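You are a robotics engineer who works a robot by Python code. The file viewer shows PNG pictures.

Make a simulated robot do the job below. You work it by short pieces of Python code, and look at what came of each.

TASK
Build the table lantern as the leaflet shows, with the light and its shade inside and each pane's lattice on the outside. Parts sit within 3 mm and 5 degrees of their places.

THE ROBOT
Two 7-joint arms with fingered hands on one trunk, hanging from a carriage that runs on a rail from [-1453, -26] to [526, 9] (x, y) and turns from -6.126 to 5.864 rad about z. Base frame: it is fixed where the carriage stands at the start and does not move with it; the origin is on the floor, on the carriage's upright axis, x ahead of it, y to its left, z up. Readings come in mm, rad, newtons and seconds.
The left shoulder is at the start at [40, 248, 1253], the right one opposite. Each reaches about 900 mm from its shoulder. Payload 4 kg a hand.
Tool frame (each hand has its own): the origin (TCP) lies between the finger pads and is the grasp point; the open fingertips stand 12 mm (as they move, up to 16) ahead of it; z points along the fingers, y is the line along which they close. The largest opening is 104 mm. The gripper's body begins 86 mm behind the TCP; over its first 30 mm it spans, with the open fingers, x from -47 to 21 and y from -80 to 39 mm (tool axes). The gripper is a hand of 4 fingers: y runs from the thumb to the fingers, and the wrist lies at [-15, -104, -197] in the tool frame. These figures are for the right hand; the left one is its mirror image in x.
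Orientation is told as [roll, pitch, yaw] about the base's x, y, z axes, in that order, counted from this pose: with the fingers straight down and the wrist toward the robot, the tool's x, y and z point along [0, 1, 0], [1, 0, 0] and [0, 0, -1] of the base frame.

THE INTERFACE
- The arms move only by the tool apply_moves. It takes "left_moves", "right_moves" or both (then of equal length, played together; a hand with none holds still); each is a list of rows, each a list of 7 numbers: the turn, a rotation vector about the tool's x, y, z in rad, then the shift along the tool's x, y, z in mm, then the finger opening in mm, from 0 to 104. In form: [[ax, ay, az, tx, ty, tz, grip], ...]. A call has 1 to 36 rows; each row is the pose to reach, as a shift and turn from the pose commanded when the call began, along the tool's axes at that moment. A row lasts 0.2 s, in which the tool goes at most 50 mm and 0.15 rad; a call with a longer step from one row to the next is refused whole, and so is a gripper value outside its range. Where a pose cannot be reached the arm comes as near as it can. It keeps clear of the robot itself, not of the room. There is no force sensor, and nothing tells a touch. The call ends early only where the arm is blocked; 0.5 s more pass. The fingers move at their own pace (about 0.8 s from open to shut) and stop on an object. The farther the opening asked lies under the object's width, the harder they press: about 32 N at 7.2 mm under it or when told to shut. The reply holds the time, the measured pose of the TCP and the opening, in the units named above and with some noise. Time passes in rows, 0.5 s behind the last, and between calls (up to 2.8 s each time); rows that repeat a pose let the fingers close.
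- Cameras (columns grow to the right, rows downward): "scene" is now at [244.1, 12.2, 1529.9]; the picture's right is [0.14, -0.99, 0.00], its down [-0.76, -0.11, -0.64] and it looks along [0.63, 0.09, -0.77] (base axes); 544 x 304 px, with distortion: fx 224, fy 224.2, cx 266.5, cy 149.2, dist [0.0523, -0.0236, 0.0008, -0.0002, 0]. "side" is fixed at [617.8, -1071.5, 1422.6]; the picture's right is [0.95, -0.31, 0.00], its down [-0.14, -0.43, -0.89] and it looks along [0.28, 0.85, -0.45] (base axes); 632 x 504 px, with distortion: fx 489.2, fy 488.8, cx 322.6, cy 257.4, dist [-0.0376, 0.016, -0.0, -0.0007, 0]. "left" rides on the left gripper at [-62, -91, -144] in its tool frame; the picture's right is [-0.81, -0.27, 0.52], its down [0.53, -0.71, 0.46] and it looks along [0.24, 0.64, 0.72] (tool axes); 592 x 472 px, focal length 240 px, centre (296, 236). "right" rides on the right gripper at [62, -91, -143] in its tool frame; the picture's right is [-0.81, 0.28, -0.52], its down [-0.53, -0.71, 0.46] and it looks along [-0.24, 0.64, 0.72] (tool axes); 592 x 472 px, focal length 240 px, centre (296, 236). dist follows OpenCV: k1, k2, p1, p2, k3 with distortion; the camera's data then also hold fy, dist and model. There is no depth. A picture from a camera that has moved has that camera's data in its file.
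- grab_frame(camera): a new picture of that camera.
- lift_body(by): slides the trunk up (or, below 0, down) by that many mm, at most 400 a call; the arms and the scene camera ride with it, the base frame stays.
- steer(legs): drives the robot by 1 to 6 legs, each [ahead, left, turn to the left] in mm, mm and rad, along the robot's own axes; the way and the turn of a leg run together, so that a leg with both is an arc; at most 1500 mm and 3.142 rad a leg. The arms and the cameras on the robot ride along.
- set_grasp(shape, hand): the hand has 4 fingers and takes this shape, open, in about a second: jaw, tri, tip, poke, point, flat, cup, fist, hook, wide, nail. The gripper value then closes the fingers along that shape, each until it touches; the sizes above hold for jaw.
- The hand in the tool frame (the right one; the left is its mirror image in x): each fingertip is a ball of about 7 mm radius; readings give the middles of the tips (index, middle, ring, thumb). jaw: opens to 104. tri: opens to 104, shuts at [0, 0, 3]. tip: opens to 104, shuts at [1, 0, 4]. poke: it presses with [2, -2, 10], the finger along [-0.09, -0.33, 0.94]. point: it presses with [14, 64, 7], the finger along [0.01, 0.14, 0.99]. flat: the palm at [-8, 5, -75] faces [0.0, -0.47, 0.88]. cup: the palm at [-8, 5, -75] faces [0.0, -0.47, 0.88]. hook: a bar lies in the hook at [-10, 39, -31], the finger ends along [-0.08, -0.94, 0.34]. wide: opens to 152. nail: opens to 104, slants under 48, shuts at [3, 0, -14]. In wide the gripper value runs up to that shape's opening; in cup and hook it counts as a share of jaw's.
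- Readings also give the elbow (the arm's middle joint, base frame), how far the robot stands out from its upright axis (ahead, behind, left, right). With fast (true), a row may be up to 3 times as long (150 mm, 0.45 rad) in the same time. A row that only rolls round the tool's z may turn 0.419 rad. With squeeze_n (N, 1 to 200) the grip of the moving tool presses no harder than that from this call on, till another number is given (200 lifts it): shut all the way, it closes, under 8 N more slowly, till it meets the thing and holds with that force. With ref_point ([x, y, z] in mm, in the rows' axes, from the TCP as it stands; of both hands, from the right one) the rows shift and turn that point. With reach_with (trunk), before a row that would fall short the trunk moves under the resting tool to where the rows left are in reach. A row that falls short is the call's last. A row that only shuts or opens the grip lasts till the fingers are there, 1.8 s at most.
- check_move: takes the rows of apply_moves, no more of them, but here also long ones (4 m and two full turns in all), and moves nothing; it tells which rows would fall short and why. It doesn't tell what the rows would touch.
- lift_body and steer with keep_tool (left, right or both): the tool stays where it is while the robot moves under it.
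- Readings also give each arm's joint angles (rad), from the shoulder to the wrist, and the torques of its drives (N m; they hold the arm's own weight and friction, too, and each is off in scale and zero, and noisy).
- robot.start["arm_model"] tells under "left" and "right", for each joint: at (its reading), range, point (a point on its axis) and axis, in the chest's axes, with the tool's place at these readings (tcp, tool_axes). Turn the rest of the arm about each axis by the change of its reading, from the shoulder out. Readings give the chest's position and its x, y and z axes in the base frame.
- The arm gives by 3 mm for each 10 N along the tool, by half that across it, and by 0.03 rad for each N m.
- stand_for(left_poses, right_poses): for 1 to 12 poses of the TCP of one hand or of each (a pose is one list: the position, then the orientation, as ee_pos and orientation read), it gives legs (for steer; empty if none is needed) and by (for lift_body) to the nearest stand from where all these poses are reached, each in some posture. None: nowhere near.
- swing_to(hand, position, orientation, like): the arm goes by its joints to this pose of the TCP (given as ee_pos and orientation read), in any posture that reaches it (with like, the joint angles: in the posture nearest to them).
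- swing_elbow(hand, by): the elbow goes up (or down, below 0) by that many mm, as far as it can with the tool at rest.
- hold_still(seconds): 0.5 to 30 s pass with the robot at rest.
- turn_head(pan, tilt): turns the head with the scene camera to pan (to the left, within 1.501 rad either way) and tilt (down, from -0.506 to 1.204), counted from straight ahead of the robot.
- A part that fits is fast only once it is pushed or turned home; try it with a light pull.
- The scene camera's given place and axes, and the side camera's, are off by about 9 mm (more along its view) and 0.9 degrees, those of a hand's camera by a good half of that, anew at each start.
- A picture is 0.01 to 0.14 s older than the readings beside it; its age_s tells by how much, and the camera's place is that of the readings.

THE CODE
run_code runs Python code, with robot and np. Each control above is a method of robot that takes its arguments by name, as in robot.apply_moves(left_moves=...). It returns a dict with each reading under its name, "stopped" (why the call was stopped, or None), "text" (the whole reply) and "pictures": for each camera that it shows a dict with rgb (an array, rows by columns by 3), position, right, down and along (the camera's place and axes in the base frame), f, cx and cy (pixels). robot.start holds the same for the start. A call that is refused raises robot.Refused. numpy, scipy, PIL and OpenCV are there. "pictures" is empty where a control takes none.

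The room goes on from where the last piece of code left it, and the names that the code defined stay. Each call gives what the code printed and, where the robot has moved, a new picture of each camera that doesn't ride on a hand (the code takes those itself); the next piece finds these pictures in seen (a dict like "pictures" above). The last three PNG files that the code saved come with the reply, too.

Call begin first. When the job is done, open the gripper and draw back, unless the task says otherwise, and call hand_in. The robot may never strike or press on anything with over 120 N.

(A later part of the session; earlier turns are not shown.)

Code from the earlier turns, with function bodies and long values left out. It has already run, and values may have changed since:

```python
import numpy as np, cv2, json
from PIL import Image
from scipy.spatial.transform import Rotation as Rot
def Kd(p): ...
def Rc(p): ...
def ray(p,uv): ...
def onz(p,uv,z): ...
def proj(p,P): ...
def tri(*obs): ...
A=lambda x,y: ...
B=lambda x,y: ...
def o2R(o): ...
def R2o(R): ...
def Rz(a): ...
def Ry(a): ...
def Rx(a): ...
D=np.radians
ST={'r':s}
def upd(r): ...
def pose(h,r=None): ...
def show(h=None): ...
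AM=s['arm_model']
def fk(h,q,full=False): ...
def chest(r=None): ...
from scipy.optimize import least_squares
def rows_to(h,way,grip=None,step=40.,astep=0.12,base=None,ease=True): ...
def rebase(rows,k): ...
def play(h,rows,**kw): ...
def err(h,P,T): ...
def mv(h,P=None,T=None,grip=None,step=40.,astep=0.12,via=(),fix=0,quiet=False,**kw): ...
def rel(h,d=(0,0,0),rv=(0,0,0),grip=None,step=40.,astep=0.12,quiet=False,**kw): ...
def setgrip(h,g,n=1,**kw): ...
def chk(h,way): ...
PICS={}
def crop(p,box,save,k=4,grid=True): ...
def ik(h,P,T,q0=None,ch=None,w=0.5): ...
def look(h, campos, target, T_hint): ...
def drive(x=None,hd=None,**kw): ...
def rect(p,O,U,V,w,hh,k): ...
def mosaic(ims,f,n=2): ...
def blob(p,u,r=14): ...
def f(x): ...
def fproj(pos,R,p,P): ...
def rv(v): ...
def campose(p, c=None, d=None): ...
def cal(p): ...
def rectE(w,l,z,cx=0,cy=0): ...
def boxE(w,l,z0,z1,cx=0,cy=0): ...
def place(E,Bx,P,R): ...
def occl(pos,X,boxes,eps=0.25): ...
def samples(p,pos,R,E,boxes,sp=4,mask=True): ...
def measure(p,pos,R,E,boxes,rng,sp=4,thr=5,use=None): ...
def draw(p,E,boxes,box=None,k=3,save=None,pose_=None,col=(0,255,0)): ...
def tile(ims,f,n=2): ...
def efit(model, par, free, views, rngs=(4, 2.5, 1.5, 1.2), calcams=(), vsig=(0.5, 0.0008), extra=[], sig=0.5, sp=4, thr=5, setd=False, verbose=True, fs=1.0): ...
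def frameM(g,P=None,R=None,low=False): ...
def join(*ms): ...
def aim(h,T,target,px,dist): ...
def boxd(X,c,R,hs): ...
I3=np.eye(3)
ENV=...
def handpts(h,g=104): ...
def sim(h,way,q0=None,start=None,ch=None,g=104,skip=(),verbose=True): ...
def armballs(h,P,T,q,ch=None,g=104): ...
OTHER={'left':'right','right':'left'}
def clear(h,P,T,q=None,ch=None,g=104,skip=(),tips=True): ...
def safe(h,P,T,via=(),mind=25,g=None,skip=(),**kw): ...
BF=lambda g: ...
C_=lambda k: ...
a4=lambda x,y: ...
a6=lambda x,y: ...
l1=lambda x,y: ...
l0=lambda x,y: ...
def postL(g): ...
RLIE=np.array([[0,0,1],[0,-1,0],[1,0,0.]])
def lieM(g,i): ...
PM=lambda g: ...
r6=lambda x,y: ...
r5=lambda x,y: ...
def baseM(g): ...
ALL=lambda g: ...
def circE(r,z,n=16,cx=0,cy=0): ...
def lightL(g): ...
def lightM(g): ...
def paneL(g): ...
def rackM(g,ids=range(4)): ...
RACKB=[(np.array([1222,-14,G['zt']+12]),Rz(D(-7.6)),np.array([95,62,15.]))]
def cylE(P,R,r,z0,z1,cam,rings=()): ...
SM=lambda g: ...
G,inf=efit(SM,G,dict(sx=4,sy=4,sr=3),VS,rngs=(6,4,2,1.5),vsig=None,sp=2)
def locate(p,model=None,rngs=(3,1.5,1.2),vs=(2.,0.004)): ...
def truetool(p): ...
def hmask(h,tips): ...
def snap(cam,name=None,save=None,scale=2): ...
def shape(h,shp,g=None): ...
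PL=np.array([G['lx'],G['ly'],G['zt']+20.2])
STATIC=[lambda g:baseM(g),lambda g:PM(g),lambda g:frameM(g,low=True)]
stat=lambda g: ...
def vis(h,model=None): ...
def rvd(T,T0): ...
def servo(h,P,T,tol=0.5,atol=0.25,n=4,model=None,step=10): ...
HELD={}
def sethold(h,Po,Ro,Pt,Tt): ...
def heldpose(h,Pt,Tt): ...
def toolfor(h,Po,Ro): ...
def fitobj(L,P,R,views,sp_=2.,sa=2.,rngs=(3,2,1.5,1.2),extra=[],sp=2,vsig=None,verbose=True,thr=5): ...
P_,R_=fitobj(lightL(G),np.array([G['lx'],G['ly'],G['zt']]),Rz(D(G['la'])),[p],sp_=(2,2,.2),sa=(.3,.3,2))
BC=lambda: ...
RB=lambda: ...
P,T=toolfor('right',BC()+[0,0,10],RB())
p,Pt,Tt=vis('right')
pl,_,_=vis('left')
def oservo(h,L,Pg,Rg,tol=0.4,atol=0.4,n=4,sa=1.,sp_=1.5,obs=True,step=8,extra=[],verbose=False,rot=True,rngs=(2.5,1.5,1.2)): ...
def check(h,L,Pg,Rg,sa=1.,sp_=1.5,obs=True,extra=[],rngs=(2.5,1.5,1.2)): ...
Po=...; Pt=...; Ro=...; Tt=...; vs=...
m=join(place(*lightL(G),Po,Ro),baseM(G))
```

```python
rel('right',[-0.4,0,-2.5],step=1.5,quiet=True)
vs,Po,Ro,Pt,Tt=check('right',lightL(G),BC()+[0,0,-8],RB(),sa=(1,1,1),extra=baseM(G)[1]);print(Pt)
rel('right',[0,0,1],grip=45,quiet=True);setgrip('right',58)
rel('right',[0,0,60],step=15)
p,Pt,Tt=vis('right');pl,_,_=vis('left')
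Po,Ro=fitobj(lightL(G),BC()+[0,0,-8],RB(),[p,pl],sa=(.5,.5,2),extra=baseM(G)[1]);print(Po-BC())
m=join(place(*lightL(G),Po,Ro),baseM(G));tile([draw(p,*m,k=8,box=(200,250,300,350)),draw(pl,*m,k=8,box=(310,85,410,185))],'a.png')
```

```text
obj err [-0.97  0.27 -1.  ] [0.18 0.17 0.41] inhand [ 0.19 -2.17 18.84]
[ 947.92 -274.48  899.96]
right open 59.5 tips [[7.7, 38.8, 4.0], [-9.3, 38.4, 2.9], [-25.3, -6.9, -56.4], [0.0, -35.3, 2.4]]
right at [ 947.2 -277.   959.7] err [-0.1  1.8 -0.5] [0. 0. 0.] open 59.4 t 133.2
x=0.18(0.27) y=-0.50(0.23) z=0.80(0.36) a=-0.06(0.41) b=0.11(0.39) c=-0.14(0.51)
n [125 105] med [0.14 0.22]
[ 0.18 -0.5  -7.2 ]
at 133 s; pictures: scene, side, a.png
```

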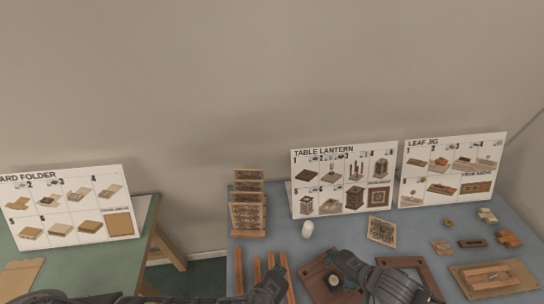

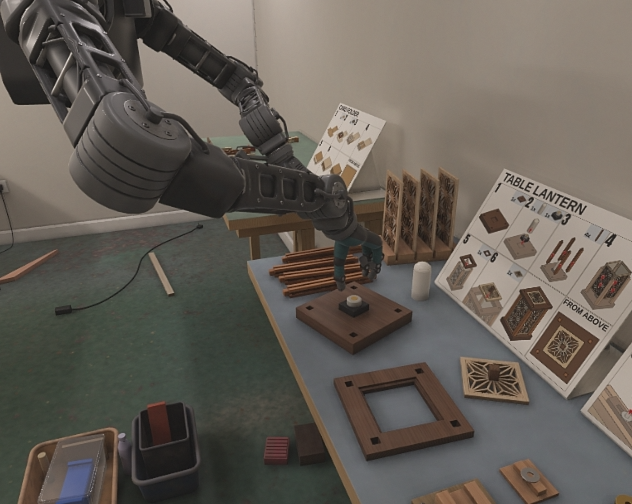

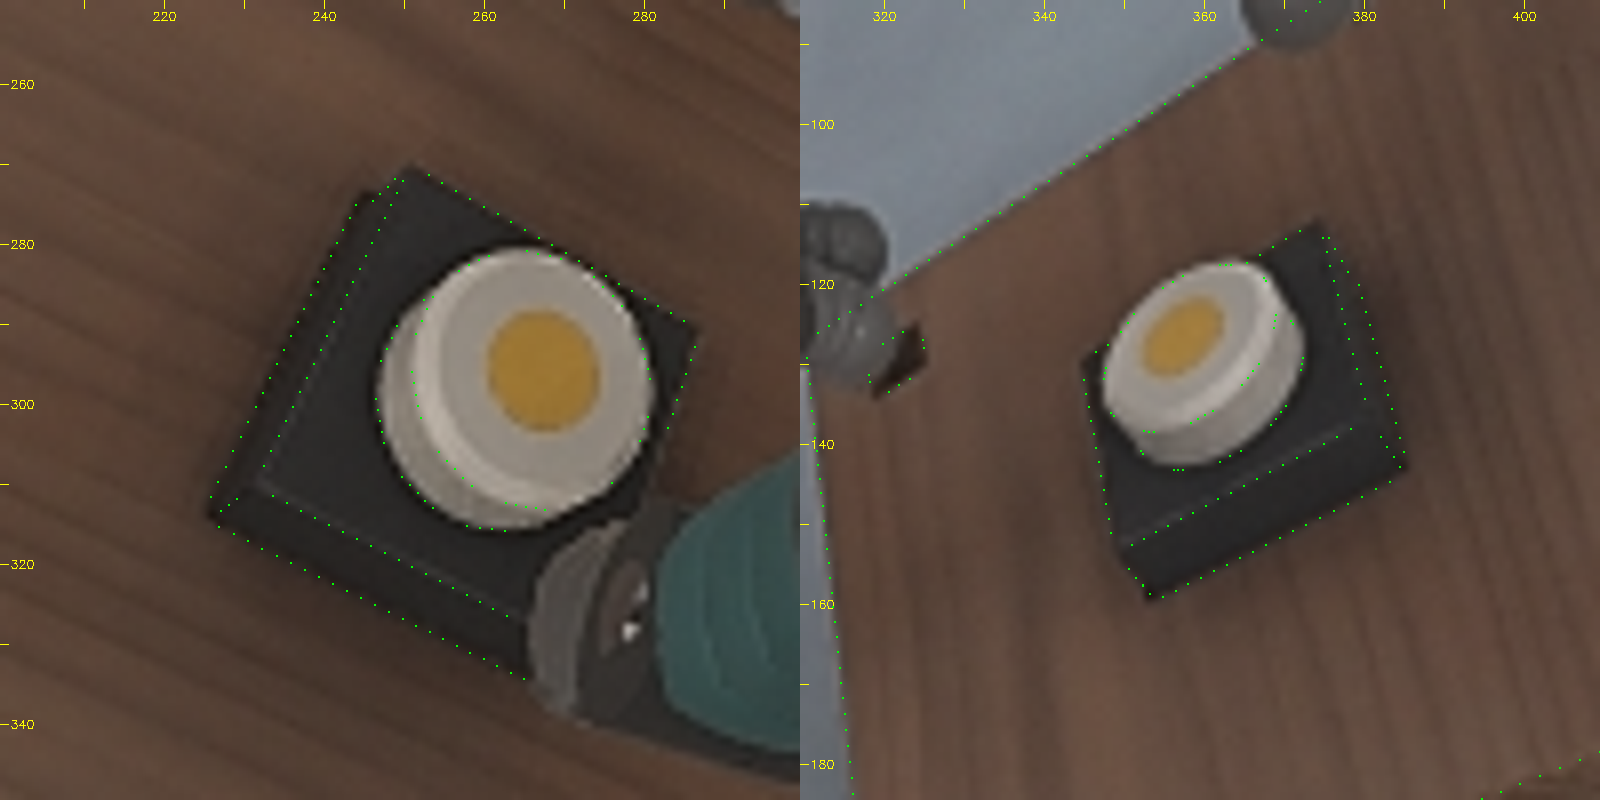

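```python
def pkM(g):
    w=(g['bw']-g['pk'])/4;c=g['bw']/2-w;hh=10
    Bx=[((a*c,0,-hh),(w,g['bw']/2,hh)) for a in(-1,1)]+[((0,a*c,-hh),(g['bw']/2,w,hh)) for a in(-1,1)]
    return place(rectE(g['pk'],g['pk'],-g['pd']),Bx,BC(),RB())
g_,inf=efit(pkM,G,dict(pd=2),[PICS[k] for k in['rd0','rd3','ld3','ld6','rd6','rc1','le2','rd4']],rngs=(1.5,1.2,1),vsig=None,sp=2)
LP,LR=Po,Ro
setgrip('right',0,squeeze_n=15)
T=o2R(D([0,0,23.3]));top=LP[2]+33
servo('right',[LP[0],LP[1],top+11+4],T,tol=.8,n=2)
for i in range(4):
    rel('right',[0,0,-2.5],step=2,quiet=True);p,Pt,Tt=vis('right');print(Pt,ST['r']['right_fingertips'],ST['r']['right_joint torques'])
rel('right',[0,0,50],step=15)
p,Pt,Tt=vis('right');pl,_,_=vis('left')
Po,Ro=fitobj(lightL(G),BC()+[0,0,-8],RB(),[p,pl],sa=(.5,.5,2),extra=baseM(G)[1]);print(Po-BC())
```

```text
pd=7.94(0.16)
n [28 49 31 42 28 44 49 34] med [0.33 0.35 0.31 0.21 0.31 0.13 0.42 0.21]
right open 0.2 tips [[8.8, 1.7, 3.8], [-7.7, 4.3, 3.8], [-24.7, -6.4, -54.4], [-0.1, -6.7, 3.1]]
 servo [ -2.03   1.71 -29.41] [-0.11 -0.26  0.23] [1815] [0.12]
 servo [ 0.25 -1.54  0.82] [-0.09 -0.28  0.24] [1897] [0.14]
 servo [-0.07 -0.55 -0.46] [-0.05  0.27 -0.32] [1909] [0.14]
[ 945.71 -274.11  926.92] [[8.7, 2.1, 3.4], [-7.5, 1.4, 3.3], [-25.6, -4.1, -67.0], [1.2, -4.8, 1.5]] [11.79, 4.65, 7.7, 3.01, -0.22, 0.84, -0.07]
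[ 945.27 -274.78  925.14] [[8.7, 2.1, 3.4], [-7.5, 1.4, 3.3], [-25.6, -4.1, -67.0], [-0.1, -4.3, 1.7]] [10.97, 5.32, 6.31, 2.21, -0.08, 0.43, -0.23]
[ 945.67 -274.53  925.03] [[9.4, 1.0, 4.5], [-7.5, 1.4, 3.3], [-25.6, -4.1, -67.0], [-0.1, -4.3, 1.7]] [9.15, 4.52, 5.29, 1.29, -0.2, 0.36, -0.15]
[ 946.07 -274.23  924.85] [[8.7, 0.4, 2.6], [-7.5, 1.4, 3.3], [-25.6, -4.1, -67.0], [-0.1, -4.3, 1.7]] [6.99, 5.59, 3.86, 0.09, -0.24, -0.21, -0.31]
right at [ 943.3 -275.1  969.4] err [ 3.2 -0.5  5.3] [ 0.14 -0.19  0.12] open 0.2 t 140.9
x=-0.02(0.28) y=-0.47(0.22) z=1.01(0.36) a=-0.06(0.39) b=0.09(0.40) c=-0.14(0.52)
n [142  98] med [0.17 0.21]
[-0.02 -0.47 -6.99]
at 141 s; pictures: scene, side
```

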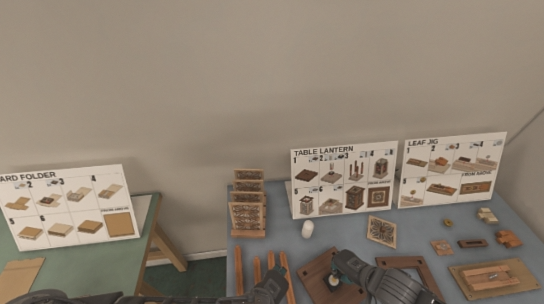

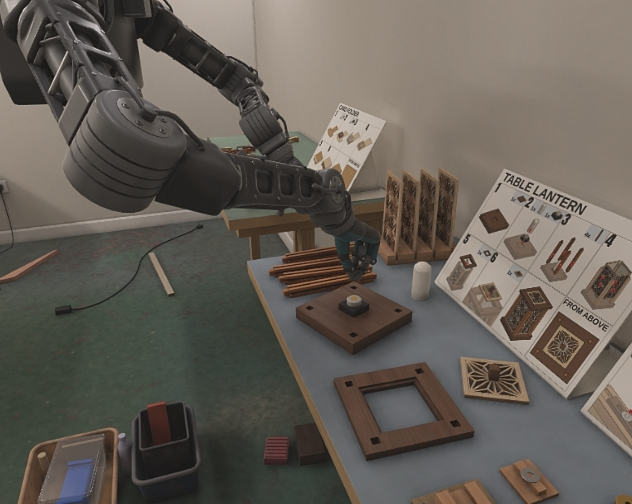

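```python
LP,LR=Po,Ro
G.update(lx=LP[0],ly=LP[1],lz=LP[2]-G['zt'],la=G['ba'])
setgrip('right',62)
TS=o2R(D([0,0,15]));PS=np.array([G['sx'],G['sy'],G['zt']+60])
safe('right',PS+[0,0,55],TS,via=[([980,-265,1010],TS),(PS+[0,0,90],TS)],mind=5,skip=('shade',))
servo('right',PS+[0,0,40],TS,tol=1,n=1)
p,Pt,Tt=servo('right',PS,TS,tol=.7,n=3)
setgrip('right',20,squeeze_n=10);upd(robot.hold_still(seconds=0.5));print(ST['r']['right_opening'])
p,Pt,Tt=vis('right');pl,_,_=vis('left')
def shadeL(vs,rings=(0,)): return lambda P,R:[cylE(P,R,G['sr'],2,66,campose(v)[0],rings) for v in vs]
Po,Ro=fitobj(shadeL([p,pl]),np.array([G['sx'],G['sy'],G['zt']]),I3,[p,pl],sa=(1,1,.01))
m=shadeL([p,pl])(Po,Ro);tile([draw(p,*m[0],k=6),draw(pl,*m[1],k=8)],'a.png')
```

```text
right open 63.7 tips [[8.6, 38.8, 3.8], [-8.3, 37.6, 4.2], [-24.8, -7.0, -55.4], [-0.3, -39.5, 3.1]]
right at [1119.4 -231.7  977.1] err [ 2.27 -0.14 -1.14] [-0.17 -0.04 -0.07] open 63.7 t 143.9
 servo [  2.62  -1.02 -14.42] [-0.18 -0.29 -0.08] [517] [0.14]
 servo [-1.79  0.24 -1.55] [ 0.43  0.4  -0.16] [435] [0.14]
 servo [ -1.81   0.26 -41.53] [ 0.42  0.39 -0.17] [432] [0.14]
 servo [-0.68 -0.04 -0.58] [-0.2  -0.27 -0.1 ] [379] [0.15]
 servo [-0.82  0.16  1.01] [-0.17 -0.34  0.21] [372] [0.14]
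 servo [-0.49  0.1  -2.58] [0.3  0.53 0.02] [340] [0.37]
right open 30.7 tips [[8.1, 21.3, 3.2], [-9.1, 20.4, 3.6], [-25.1, -6.7, -61.3], [-0.1, -25.1, 3.1]]
30.8
x=-2.47(0.50) y=-0.97(0.27) z=0.17(1.05) a=-0.51(0.44) b=-0.08(0.89) c=-0.00(0.01)
n [45 37] med [0.07 0.08]
at 149 s; pictures: scene, side, a.png
```

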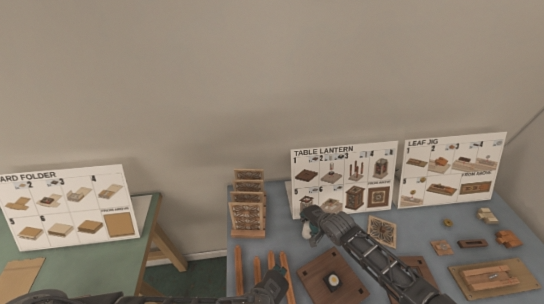

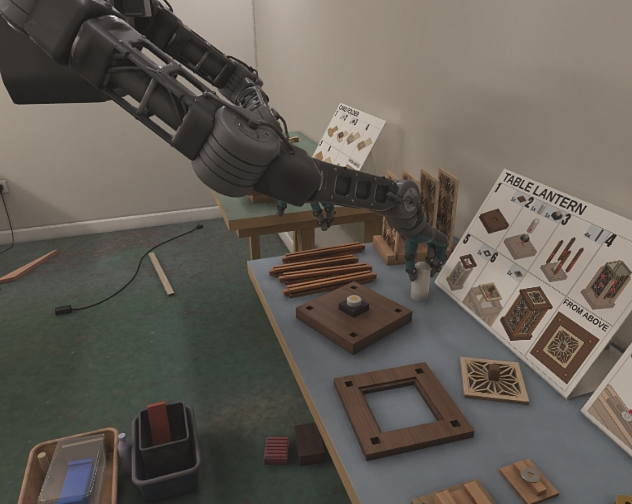

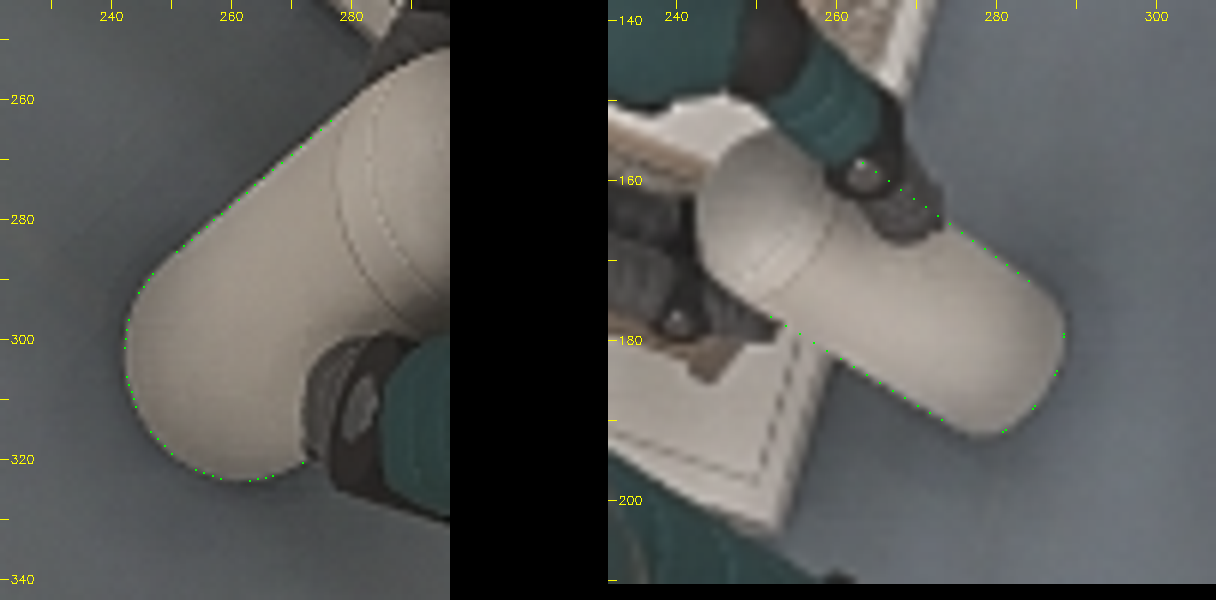

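```python
sethold('right',Po,Ro,Pt,Tt)
def oservo(h,L,Pg,Rg,tol=0.4,atol=0.4,n=4,sa=1.,sp_=1.5,obs=True,step=8,extra=[],verbose=False,rot=True,rngs=(2.5,1.5,1.2),gain=1.,ztol=None,keep=True):
    for i in range(n+1):
        p,Pt,Tt=vis(h);vs=[p]
        if obs: vs.append(vis(OTHER[h])[0])
        Po,Ro=fitobj(L(vs) if callable(L) else L,*heldpose(h,Pt,Tt),vs,sa=sa,sp_=sp_,extra=extra,verbose=verbose,rngs=rngs)
        e=np.array(Pg)-Po;a=rvd(Rg,Ro);print(' obj err',e,np.degrees(a),'inhand',Tt.T@(Po-Pt))
        if keep: sethold(h,Po,Ro,Pt,Tt)
        if (np.abs(e[:2]).max()<tol and abs(e[2])<(ztol or 2*tol) and (not rot or np.degrees(np.abs(a).max())<atol)) or i==n: break
        if not rot or np.degrees(np.abs(a).max())<atol: a=np.zeros(3)
        if np.linalg.norm(e)<3: e=e*gain
        rel(h,e+(rv(a)@(Pt-Po)-(Pt-Po)),a,step=step,quiet=True)
    return vs,Po,Ro,Pt,Tt
rel('right',[0,0,40],step=10)
LT=np.array([LP[0],LP[1],LP[2]+G['lh']]);print(LT)
P,T=toolfor('right',LT+[0,0,30],I3)
safe('right',P,T,via=[(PS+[-20,0,110],None),(P+[0,0,40],T)],mind=5,step=25,skip=('shade',));del ENV['shade']
vs,Po,Ro,Pt,Tt=oservo('right',shadeL,LT+[0,0,15],I3,sa=(1,1,.01),atol=.7,verbose=True,gain=.7)
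m=shadeL(vs)(Po,Ro);tile([draw(v,*join(mm,lightM(G)),k=7) for v,mm in zip(vs,m)],'a.png')
```

```text
right at [1120.6 -231.7  959.5] err [ 1.1 -1.4  2.6] [0. 0. 0.] open 30.9 t 150.3
[ 944.81 -275.3   901.73]
right at [ 945.8 -274.5  989.2] err [ 2.07 -0.75  1.59] [-0.04 -0.03  0.1 ] open 30.9 t 153.0
x=0.24(0.30) y=-0.36(0.26) z=-0.79(0.51) a=-0.03(0.44) b=0.18(0.54) c=-0.00(0.01)
n [44 64] med [0.06 0.08]
 obj err [  0.4   -0.34 -14.27] [ 0.05 -0.31  0.05] inhand [-0.04 -3.03 59.84]
x=0.06(0.32) y=0.00(0.26) z=-0.31(0.56) a=0.03(0.44) b=0.12(0.56) c=-0.00(0.01)
n [44 61] med [0.06 0.07]
 obj err [-1.01  0.44  0.23] [ 0.05 -0.37 -0.01] inhand [-0.05 -2.97 60.15]
x=-0.23(0.32) y=0.02(0.27) z=0.51(0.55) a=0.01(0.44) b=0.02(0.56) c=-0.00(0.01)
n [44 60] med [0.07 0.07]
 obj err [-0.79  0.63 -0.36] [ 0.03 -0.37  0.01] inhand [ 0.03 -3.19 59.64]
x=-0.05(0.32) y=0.01(0.26) z=0.02(0.55) a=0.01(0.44) b=0.03(0.55) c=-0.00(0.01)
n [44 62] med [0.08 0.08]
 obj err [-0.75 -0.14 -1.22] [ 0.04 -0.43  0.04] inhand [ 0.05 -3.23 59.62]
x=-0.10(0.33) y=0.07(0.26) z=-0.11(0.55) a=0.07(0.44) b=0.13(0.57) c=-0.00(0.01)
n [45 61] med [0.06 0.06]
 obj err [ 0.34 -0.37  0.39] [-0.05 -0.54  0.02] inhand [ 0.14 -3.32 59.73]
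at 155 s; pictures: scene, side, a.png
```

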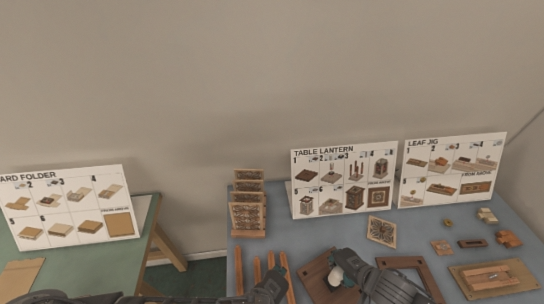

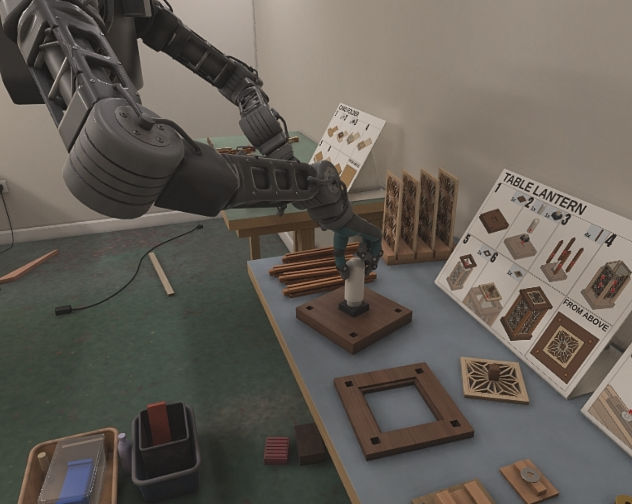

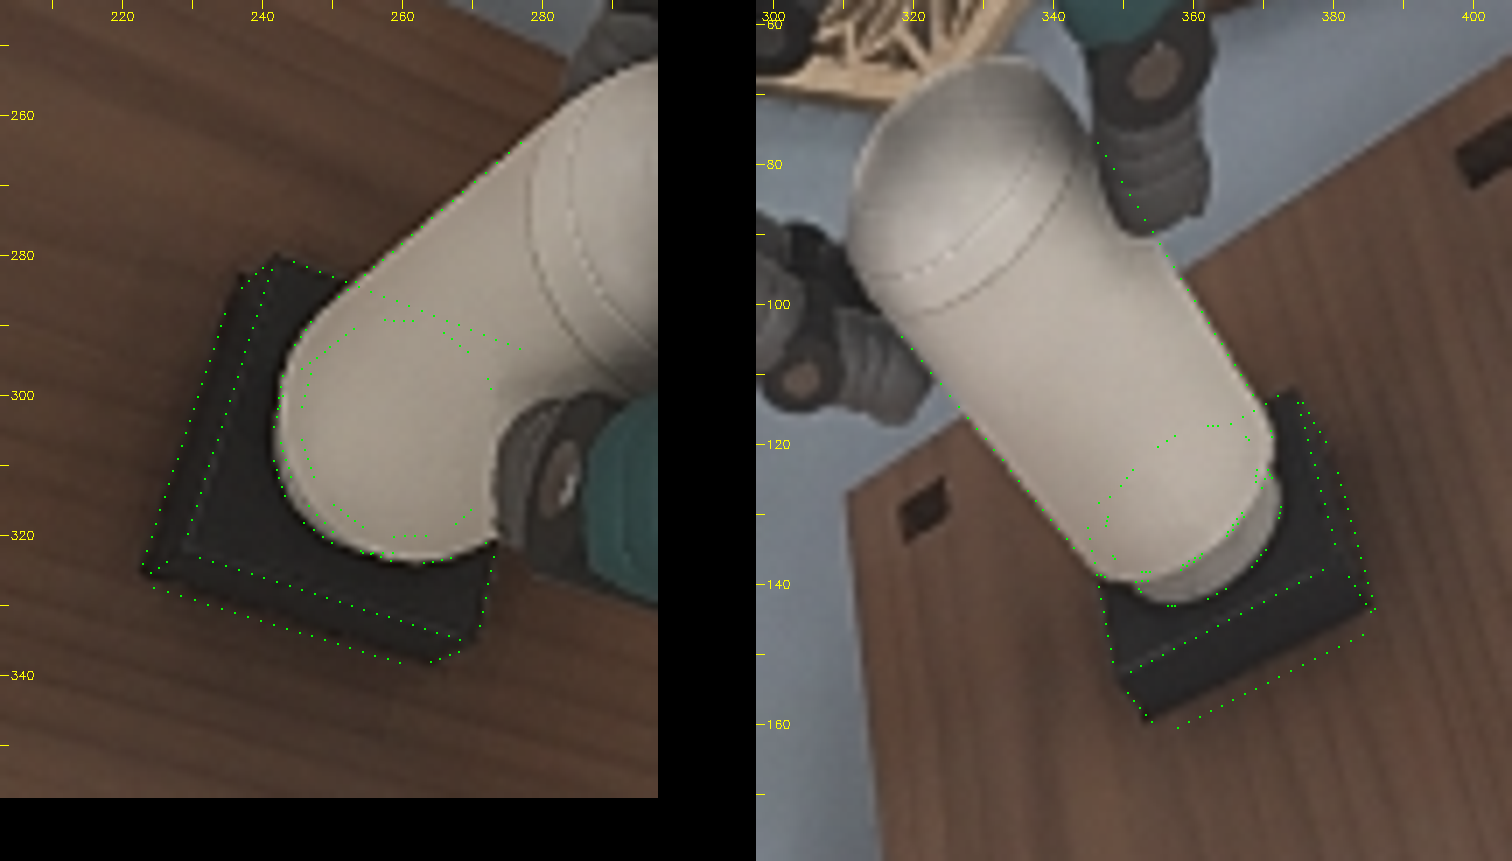

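```python
def jac(h,r=None):
    r=r or ST['r'];c,C=chest(r);P,T,pts,axs=fk(h,r[h+'_joint angles'],True)
    return np.vstack([C@np.cross(axs,P-pts).T,C@axs.T])
def force(h,t0):
    dt=np.array(ST['r'][h+'_joint torques'])-t0;w=1/np.array([1,1,.8,.7,.2,.2,.2])
    return -np.linalg.lstsq((jac(h)[:3].T/1000)*w[:,None],dt*w,rcond=None)[0]
tq=lambda h:np.array(ST['r'][h+'_joint torques'])
t0=None
for dz in(4,4,4,3,2):
    rel('right',[0,0,-dz],step=2,quiet=True)
    if t0 is None: t0=tq('right')
    vs,Po,Ro,Pt,Tt=oservo('right',shadeL,LT,I3,n=0,sa=(1,1,.01));F=force('right',t0);print(Pt,'F',F)
    if F[2]>8: break
m=shadeL(vs)(Po,Ro);tile([draw(v,*mm,k=7) for v,mm in zip(vs,m)],'a.png')
```

```text
obj err [ 0.36  0.53 -9.39] [-0.02 -0.54  0.  ] inhand [ 0.04 -3.16 59.8 ]
[ 947.48 -275.42  970.92] F [-0. -0. -0.]
 obj err [ 0.38  0.23 -5.62] [ 0.06 -0.45  0.02] inhand [-0.01 -3.12 59.97]
[ 947.41 -275.06  967.33] F [ 0.28 -0.29 -0.02]
 obj err [-0.2  0.2 -2.7] [ 0.07 -0.27  0.03] inhand [ 0.21 -3.08 59.9 ]
[ 948.03 -275.24  964.33] F [-0.9  -0.56  1.3 ]
 obj err [-0.82 -0.09 -0.8 ] [-0.01  0.04  0.02] inhand [ 0.28 -3.08 59.43]
[ 948.57 -275.06  961.97] F [-0.61  0.34  4.07]
 obj err [-0.87  0.   -0.79] [-0.05  0.17 -0.03] inhand [ 0.38 -3.01 59.15]
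[ 948.54 -275.31  961.68] F [-1.96  0.24  7.71]
at 159 s; pictures: scene, side, a.png
```

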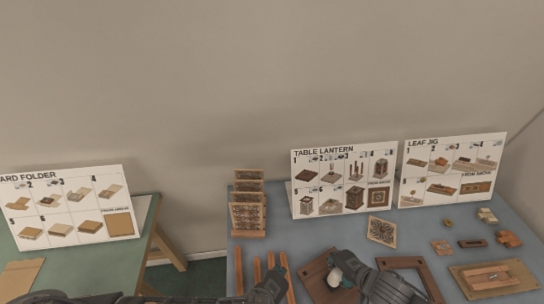

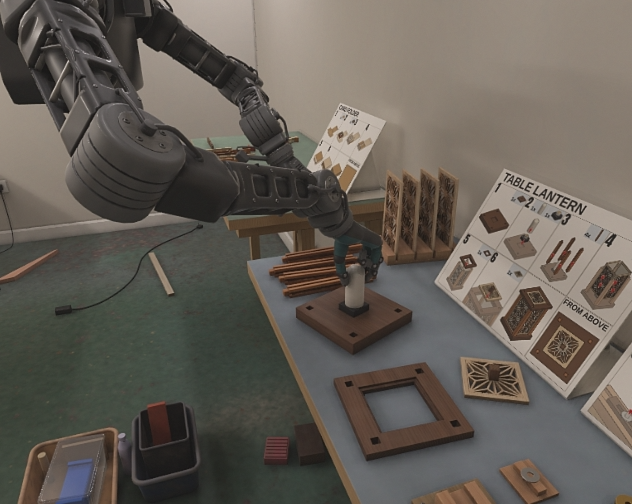

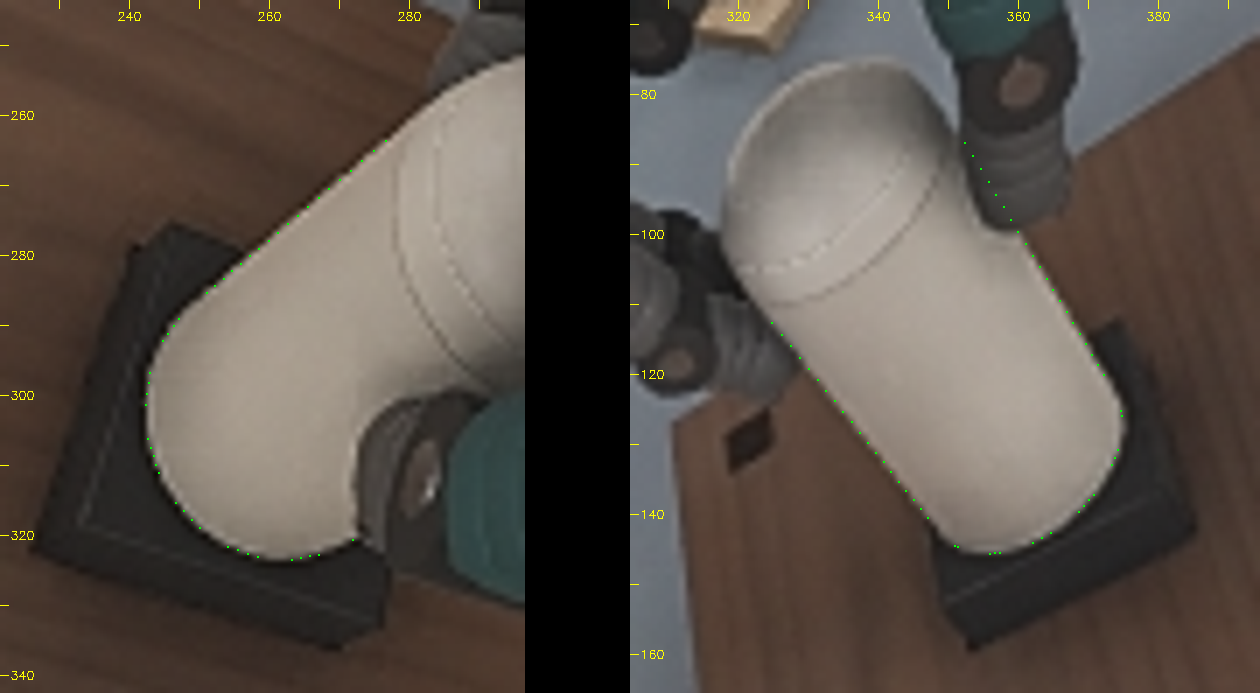

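```python
rel('right',[0,0,2],quiet=True);setgrip('right',62)
rel('right',[0,0,70],step=15)
p,Pt,Tt=vis('right');pl,_,_=vis('left')
Po,Ro=fitobj(shadeL([p,pl]),LT,I3,[p,pl],sa=(1,1,.01));print(Po-BC())
m=shadeL([p,pl])(Po,Ro);tile([draw(p,*m[0],k=6),draw(pl,*m[1],k=7)],'a.png')
ENV['shade']=(np.array([LT[0],LT[1],LT[2]+40]),I3,np.array([22,22,52.]))
ENV['base']=baseM(G)[1][0]
SHB=[(np.array([LT[0],LT[1],LT[2]+43]),Rz(a),np.array([18.5,8,45.])) for a in np.arange(4)*np.pi/4]+lightM(G)[1]
STATIC.append(lambda g:(np.zeros((0,2,3)),SHB))
```

```text
right open 61.1 tips [[9.3, 38.2, 3.2], [-8.6, 38.5, 4.2], [-24.7, -6.4, -55.8], [-0.4, -39.0, 3.3]]
right at [ 948.1 -274.6 1030.9] err [-1.4 -1.5 -0.1] [0. 0. 0.] open 61.1 t 161.9
x=-0.05(0.33) y=-0.29(0.30) z=0.56(0.66) a=-0.03(0.51) b=-0.07(0.55) c=-0.00(0.01)
n [45 58] med [0.05 0.04]
[-0.07 -0.76 14.17]
at 162 s; pictures: scene, side, a.png
```

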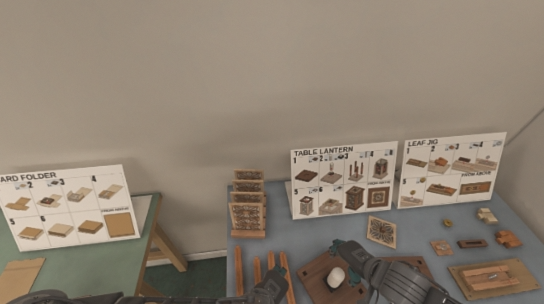

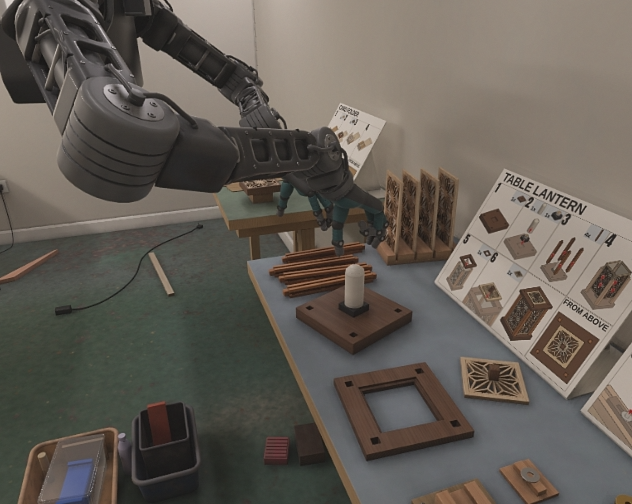

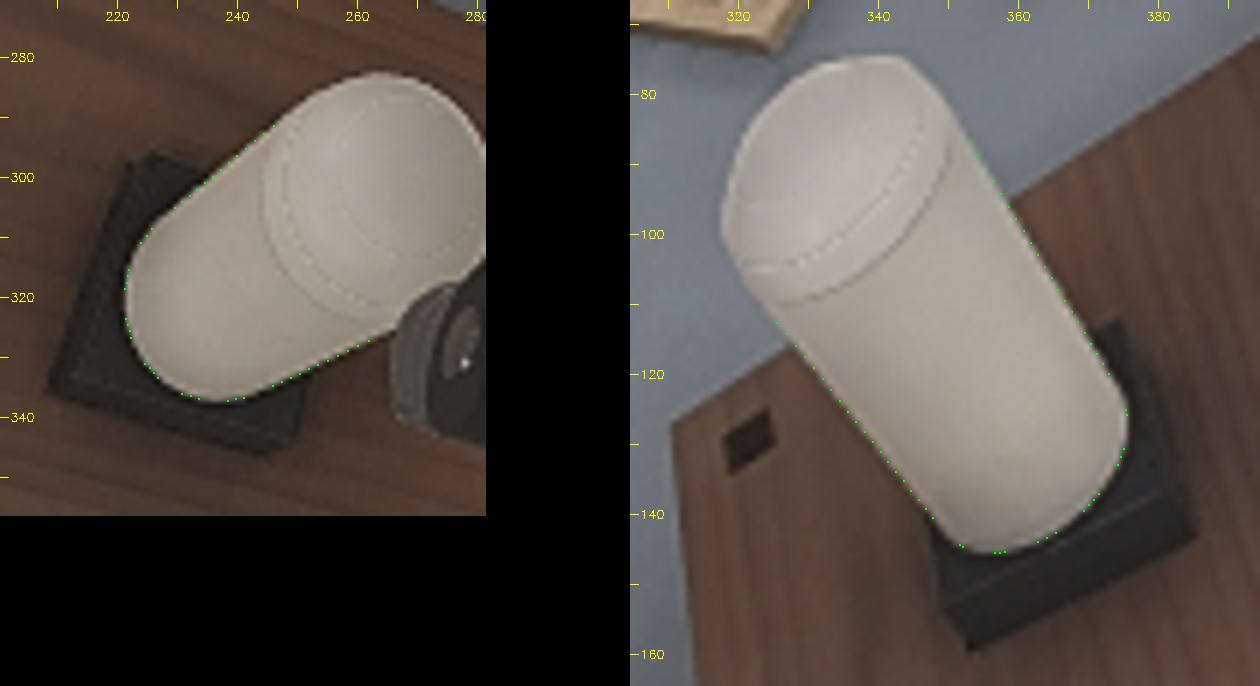

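```python
setgrip('right',34)
safe('left',[900,20,1060],o2R(D([20,-5,-50])))
safe('right',[960,-200,1030],o2R(D([0,0,20])))
p,Pt,Tt=vis('right');pl,_,_=vis('left')
im=rect(cal(pl),Pt+Tt@np.array([12,-100,-150.]),Tt[:,1],Tt[:,2],200,180,5)
for y in range(-100,101,20): cv2.line(im,((y+100)*5,0),((y+100)*5,900),(255,255,0),1);cv2.putText(im,str(y),((y+100)*5+2,890),0,.5,(255,255,0),1)
for z in range(-140,30,20): cv2.line(im,(0,(z+150)*5),(1000,(z+150)*5),(255,255,0),1);cv2.putText(im,str(z),(2,(z+150)*5-2),0,.5,(255,255,0),1)
Image.fromarray(im).save('a.png');print(Tt.T@(campose(pl)[0]-Pt));crop(pl,(0,0,592,472),'b.png',2)
```

```text
right open 33.4 tips [[9.1, 23.9, 4.0], [-8.2, 24.2, 3.7], [-25.0, -6.9, -55.7], [-0.1, -24.5, 3.4]]
left at [ 897.9   19.5 1057.9] err [2.1 0.5 2.1] [ 0.3  -0.2   0.05] open 104.0 t 164.5
right at [ 959.3 -200.9 1028.7] err [0.7 0.9 1.3] [ 0.2  -0.05 -0.05] open 34.4 t 165.3
[ 275.08 -121.34 -135.86]
at 165 s; pictures: scene, side, a.png, b.png
```

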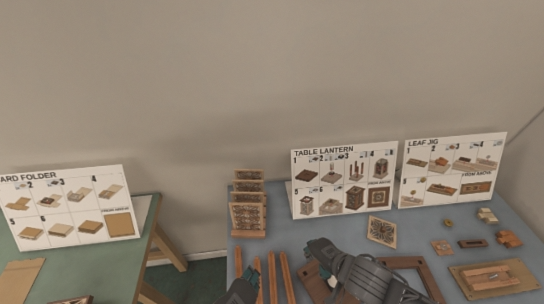

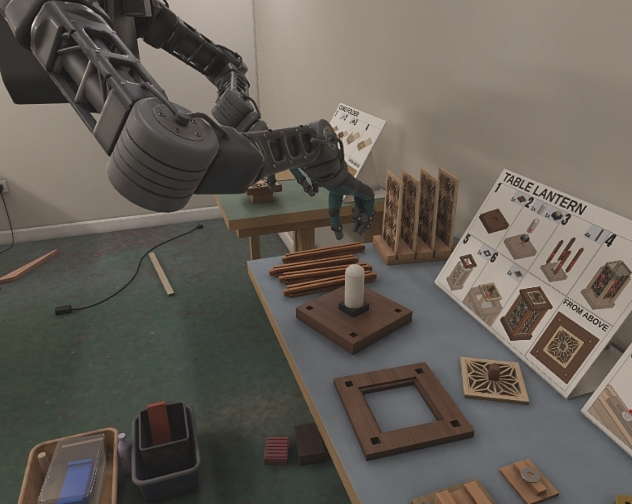

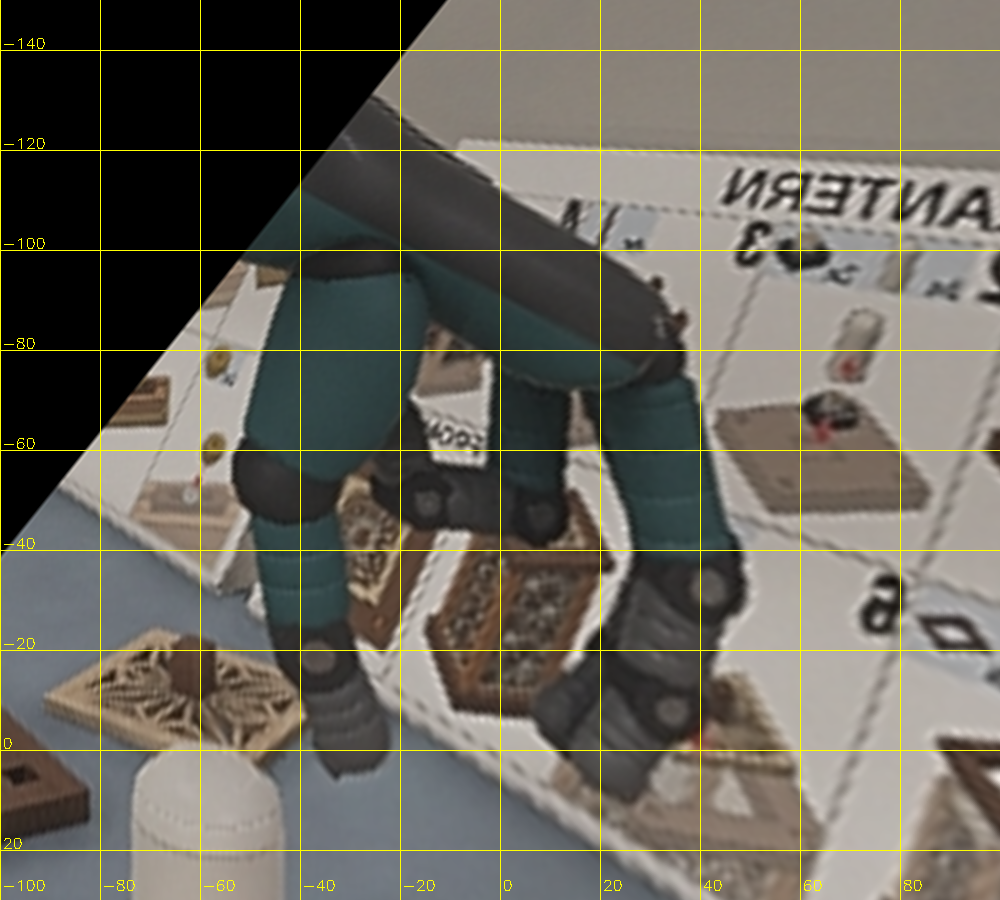

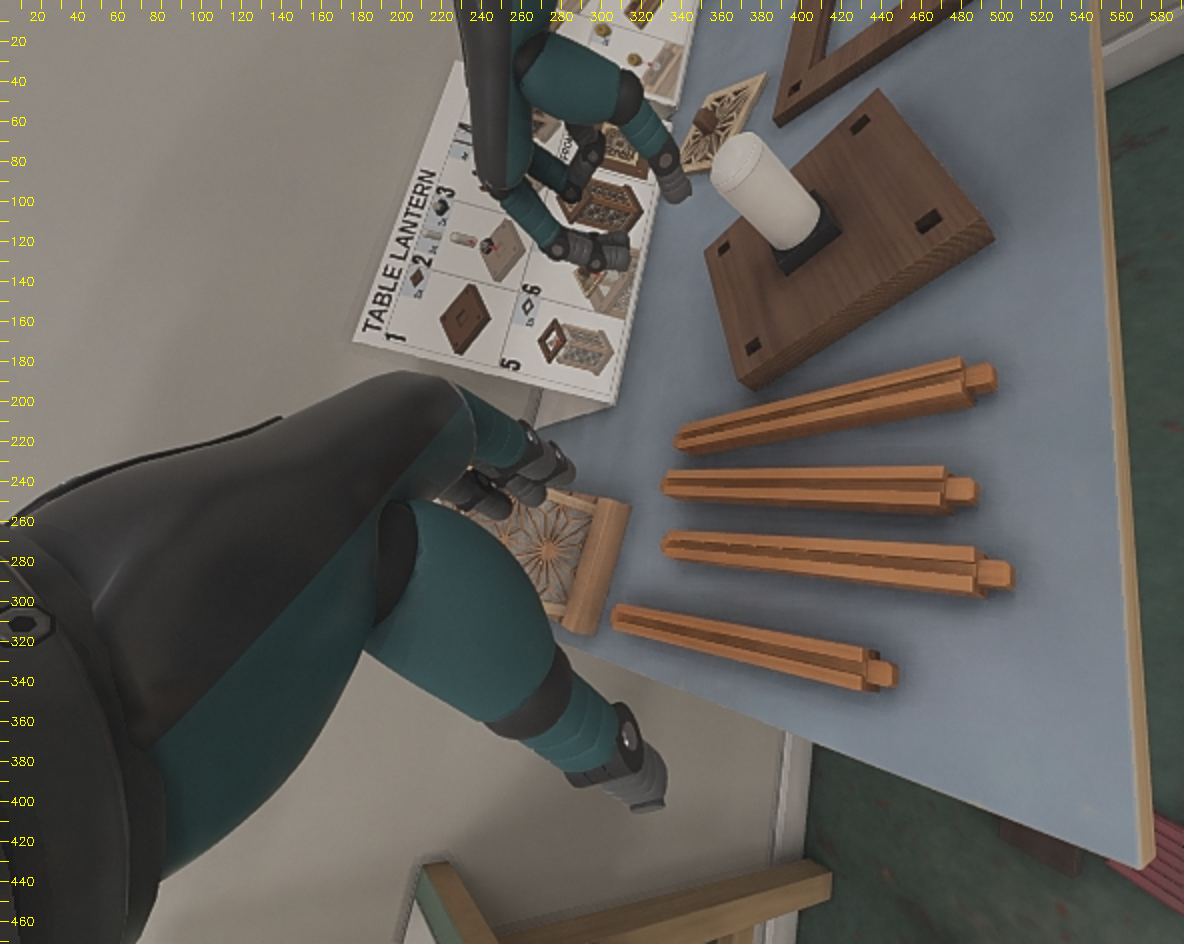

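```python
def Thor(d,up):
    z=np.array([np.cos(D(d)),np.sin(D(d)),0]);x=np.array([0,0,1.*up]);return np.array([x,np.cross(z,x),z]).T
def ikm(h,P,T,q0=None,ch=None):
    c,C=ch or chest();Pl=C.T@(np.array(P)-c);Tl=C.T@T
    rg=np.array(AM[h]['range']);q0=np.clip(np.array(q0 if q0 is not None else ST['r'][h+'_joint angles']),rg[:,0]+.011,rg[:,1]-.011)
    def f(q):
        p,t=fk(h,q);m=np.minimum(q-rg[:,0],rg[:,1]-q)
        return np.r_[p-Pl,300*Rot.from_matrix(t@Tl.T).as_rotvec(),.5*(q-q0),3*np.maximum(0,.5-m)]
    o=least_squares(f,q0,bounds=(rg[:,0]+.01,rg[:,1]-.01),max_nfev=40)
    return o.x,np.linalg.norm(o.fun[:6])
ik=ikm
def marg(h,q): rg=np.array(AM[h]['range']);m=np.minimum(q-rg[:,0],rg[:,1]-q);return round(float(m.min()),2),int(m.argmin())+1
def postpose(i): return np.array([G['p%dx'%i],G['p%dy'%i],G['zt']+G['pw']/2]),Rz(D(G['p%da'%i]))@RLIE
P0,_=postpose(0);Tp=o2R(D([0,0,G['p0a']-90]))
qp,e=ik('left',P0,Tp);print(qp,e,marg('left',qp))
for HP in([900,-50,1050],[880,0,1030]):
  HP=np.array(HP,float)
  for name,up,d,psi in[('h1',1,15,15),('h1',1,0,0),('h2',1,-35,55),('h2',1,-50,40),('h3',-1,-75,15),('h3',-1,-90,0),('h4',-1,-125,55),('h4',-1,-110,70)]:
    e,w,q=sim('left',[(P0+[-30,0,170],Tp),(HP,Thor(d,up))],q0=qp,start=(P0+[0,0,30],Tp),g=22,skip=('other',),verbose=False)
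    q2,e2=ik('right',HP+[0,0,92],o2R(D([0,0,psi])))
    X,r1,n1=armballs('left',HP,Thor(d,up),q,None,22);X2,r2,n2=armballs('right',HP+[0,0,92],o2R(D([0,0,psi])),q2,None,40)
    dd=np.linalg.norm(X[:,None]-X2[None],axis=2)-r1[:,None]-r2[None]
    print(HP,name,up,d,psi,'L',round(e,1),w,marg('left',q),q,'R',round(e2,1),marg('right',q2),'gap',dd.min().round())
```

```text
[ 0.65  0.64 -1.3   1.35  1.47 -0.65 -0.94] 0.039629871859050834 (1.04, 2)
[ 900.  -50. 1050.] h1 1 15 15 L 0.0 (74.4, 'table', 'hand1') (0.71, 4) [ 0.32  0.45 -1.55  1.81 -1.29 -1.29  0.21] R 0.0 (0.31, 4) gap 48.0
[ 900.  -50. 1050.] h1 1 0 0 L 0.0 (74.4, 'table', 'hand1') (0.62, 4) [ 0.18  0.6  -1.37  1.89 -1.46 -0.9   0.29] R 0.0 (0.33, 4) gap 48.0
[ 900.  -50. 1050.] h2 1 -35 55 L 0.0 (74.4, 'table', 'hand1') (0.64, 4) [-0.06  0.71 -0.87  1.88 -0.15  0.33 -1.04] R 0.0 (0.4, 4) gap 45.0
[ 900.  -50. 1050.] h2 1 -50 40 L 0.0 (74.4, 'table', 'hand1') (0.73, 4) [ 0.59  0.88 -1.55  1.78  0.36  0.56 -1.25] R 0.0 (0.34, 4) gap 45.0
[ 900.  -50. 1050.] h3 -1 -75 15 L 0.0 (74.4, 'table', 'hand1') (0.42, 2) [-0.53  0.02 -0.28  1.82  2.39 -0.32 -0.97] R 0.0 (0.31, 4) gap 65.0
[ 900.  -50. 1050.] h3 -1 -90 0 L 0.0 (74.4, 'table', 'hand1') (0.5, 5) [-0.36  0.3  -0.39  1.78  2.37 -0.37 -0.71] R 0.0 (0.33, 4) gap 65.0
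[ 900.  -50. 1050.] h4 -1 -125 55 L 0.0 (74.4, 'table', 'hand1') (0.49, 5) [ 0.11  0.53 -0.68  1.48  2.37 -0.85 -0.42] R 0.0 (0.4, 4) gap 67.0
[ 900.  -50. 1050.] h4 -1 -110 70 L 0.0 (74.4, 'table', 'hand1') (0.49, 5) [-0.1   0.5  -0.55  1.64  2.37 -0.6  -0.5 ] R 0.0 (0.48, 4) gap 67.0
[ 880.    0. 1030.] h1 1 15 15 L 0.0 (74.4, 'table', 'hand1') (0.66, 4) [ 0.2   0.57 -1.5   1.85 -1.41 -1.27  0.29] R 0.0 (0.36, 4) gap 48.0
[ 880.    0. 1030.] h1 1 0 0 L 0.0 (74.4, 'table', 'hand1') (0.6, 4) [ 0.07  0.71 -1.33  1.91 -1.61 -0.9   0.43] R 0.0 (0.36, 6) gap 48.0
[ 880.    0. 1030.] h2 1 -35 55 L 0.0 (74.4, 'table', 'hand1') (0.64, 4) [-0.18  0.8  -0.79  1.87 -0.1   0.46 -1.11] R 0.0 (0.42, 4) gap 45.0
[ 880.    0. 1030.] h2 1 -50 40 L 0.0 (74.4, 'table', 'hand1') (0.74, 4) [ 0.55  0.98 -1.59  1.78  0.36  0.67 -1.3 ] R 0.0 (0.37, 4) gap 45.0
[ 880.    0. 1030.] h3 -1 -75 15 L 0.0 (74.4, 'table', 'hand1') (0.44, 2) [-0.61  0.04 -0.17  1.82  2.39 -0.46 -0.94] R 0.0 (0.36, 4) gap 65.0
[ 880.    0. 1030.] h3 -1 -90 0 L 0.0 (74.4, 'table', 'hand1') (0.5, 5) [-0.47  0.3  -0.26  1.77  2.37 -0.52 -0.72] R 0.0 (0.36, 6) gap 65.0
[ 880.    0. 1030.] h4 -1 -125 55 L 0.0 (74.4, 'table', 'hand1') (0.49, 5) [-0.01  0.57 -0.57  1.48  2.37 -0.95 -0.47] R 0.0 (0.42, 4) gap 67.0
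[ 880.    0. 1030.] h4 -1 -110 70 L 0.0 (74.4, 'table', 'hand1') (0.49, 5) [-0.23  0.51 -0.42  1.63  2.37 -0.73 -0.55] R 0.0 (0.49, 4) gap 67.0
at 165 s; pictures: none, as the robot has not moved
```

```python
LYING=[0,1,2,3]
STATIC[1]=lambda g:join(*[lieM(g,i) for i in LYING]) if LYING else (np.zeros((0,2,3)),[])
RACK=[0,1,2,3]
STATIC.append(lambda g:(rackM(g,RACK)[0],rackM(g,RACK)[1]+RACKB) if RACK else (np.zeros((0,2,3)),RACKB))
ROBS=([900,-260,1090],o2R(D([0,0,25])))
safe('right',*ROBS)
shape('left','tri',35)
def approach_post(i,off=0.,dy=0.):
    Pp,Rp=postpose(i);T=o2R(D([0,0,G['p%da'%i]-90]));P=Pp+Rp[:,2]*off+[0,dy,3.7]
    safe('left',P+[0,0,45],T,via=[(P+[-20,0,130],T)],mind=5)
    servo('left',P+[0,0,27],T,tol=.8,atol=.5,n=2)
    return P,T
P,T=approach_post(0)
p,Pt,Tt=vis('left');im=draw(p,*stat(G),k=2,box=(0,0,592,472));mk=cv2.resize(p['mask'].astype('u1'),(1184,944))>0;im[mk]=im[mk]//2+60;Image.fromarray(im).save('a.png')
snap('right',None,'b.png');show()
```

```text
right at [ 903.5 -258.1 1089.3] err [-3.5 -1.9  0.7] [-0.09  0.46 -0.21] open 34.6 t 166.3
left open 34.5 tips [[-7.9, 22.9, 4.0], [9.0, 22.8, 2.6], [24.8, -7.3, -56.6], [-0.7, -22.7, 2.1]]
left at [984.7  35.4 928.1] err [-1.82 -3.07 -7.63] [-0.29 -0.01 -0.17] open 36.5 t 171.4
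 servo [ -1.34  -1.89 -24.13] [-0.4  -0.29 -0.04] [1048] [0.1]
 servo [-1.66  1.22  1.71] [ 0.14  0.37 -0.05] [1070] [0.11]
 servo [ 0.71 -0.8   0.52] [ 0.05  0.08 -0.04] [1053] [0.11]
left [981.2, 32.6, 902.8] [  0.    -0.06 -87.26] open 36.5 q [1.093, 0.689, -1.902, 1.47, 1.805, -0.375, -0.869] elb [854.6, 378.9, 1319.0]
right [903.5, -258.2, 1088.8] [ 0.   -0.23 25.15] open 34.6 q [0.77, 1.166, -1.204, 2.185, 0.813, -0.838, 0.492] elb [554.1, -544.7, 1345.4]
t 172.9 robot [504.2, 10.9, -0.195] chest [504.7, 9.5, 1451.6]
at 173 s; pictures: scene, side, a.png, b.png
```

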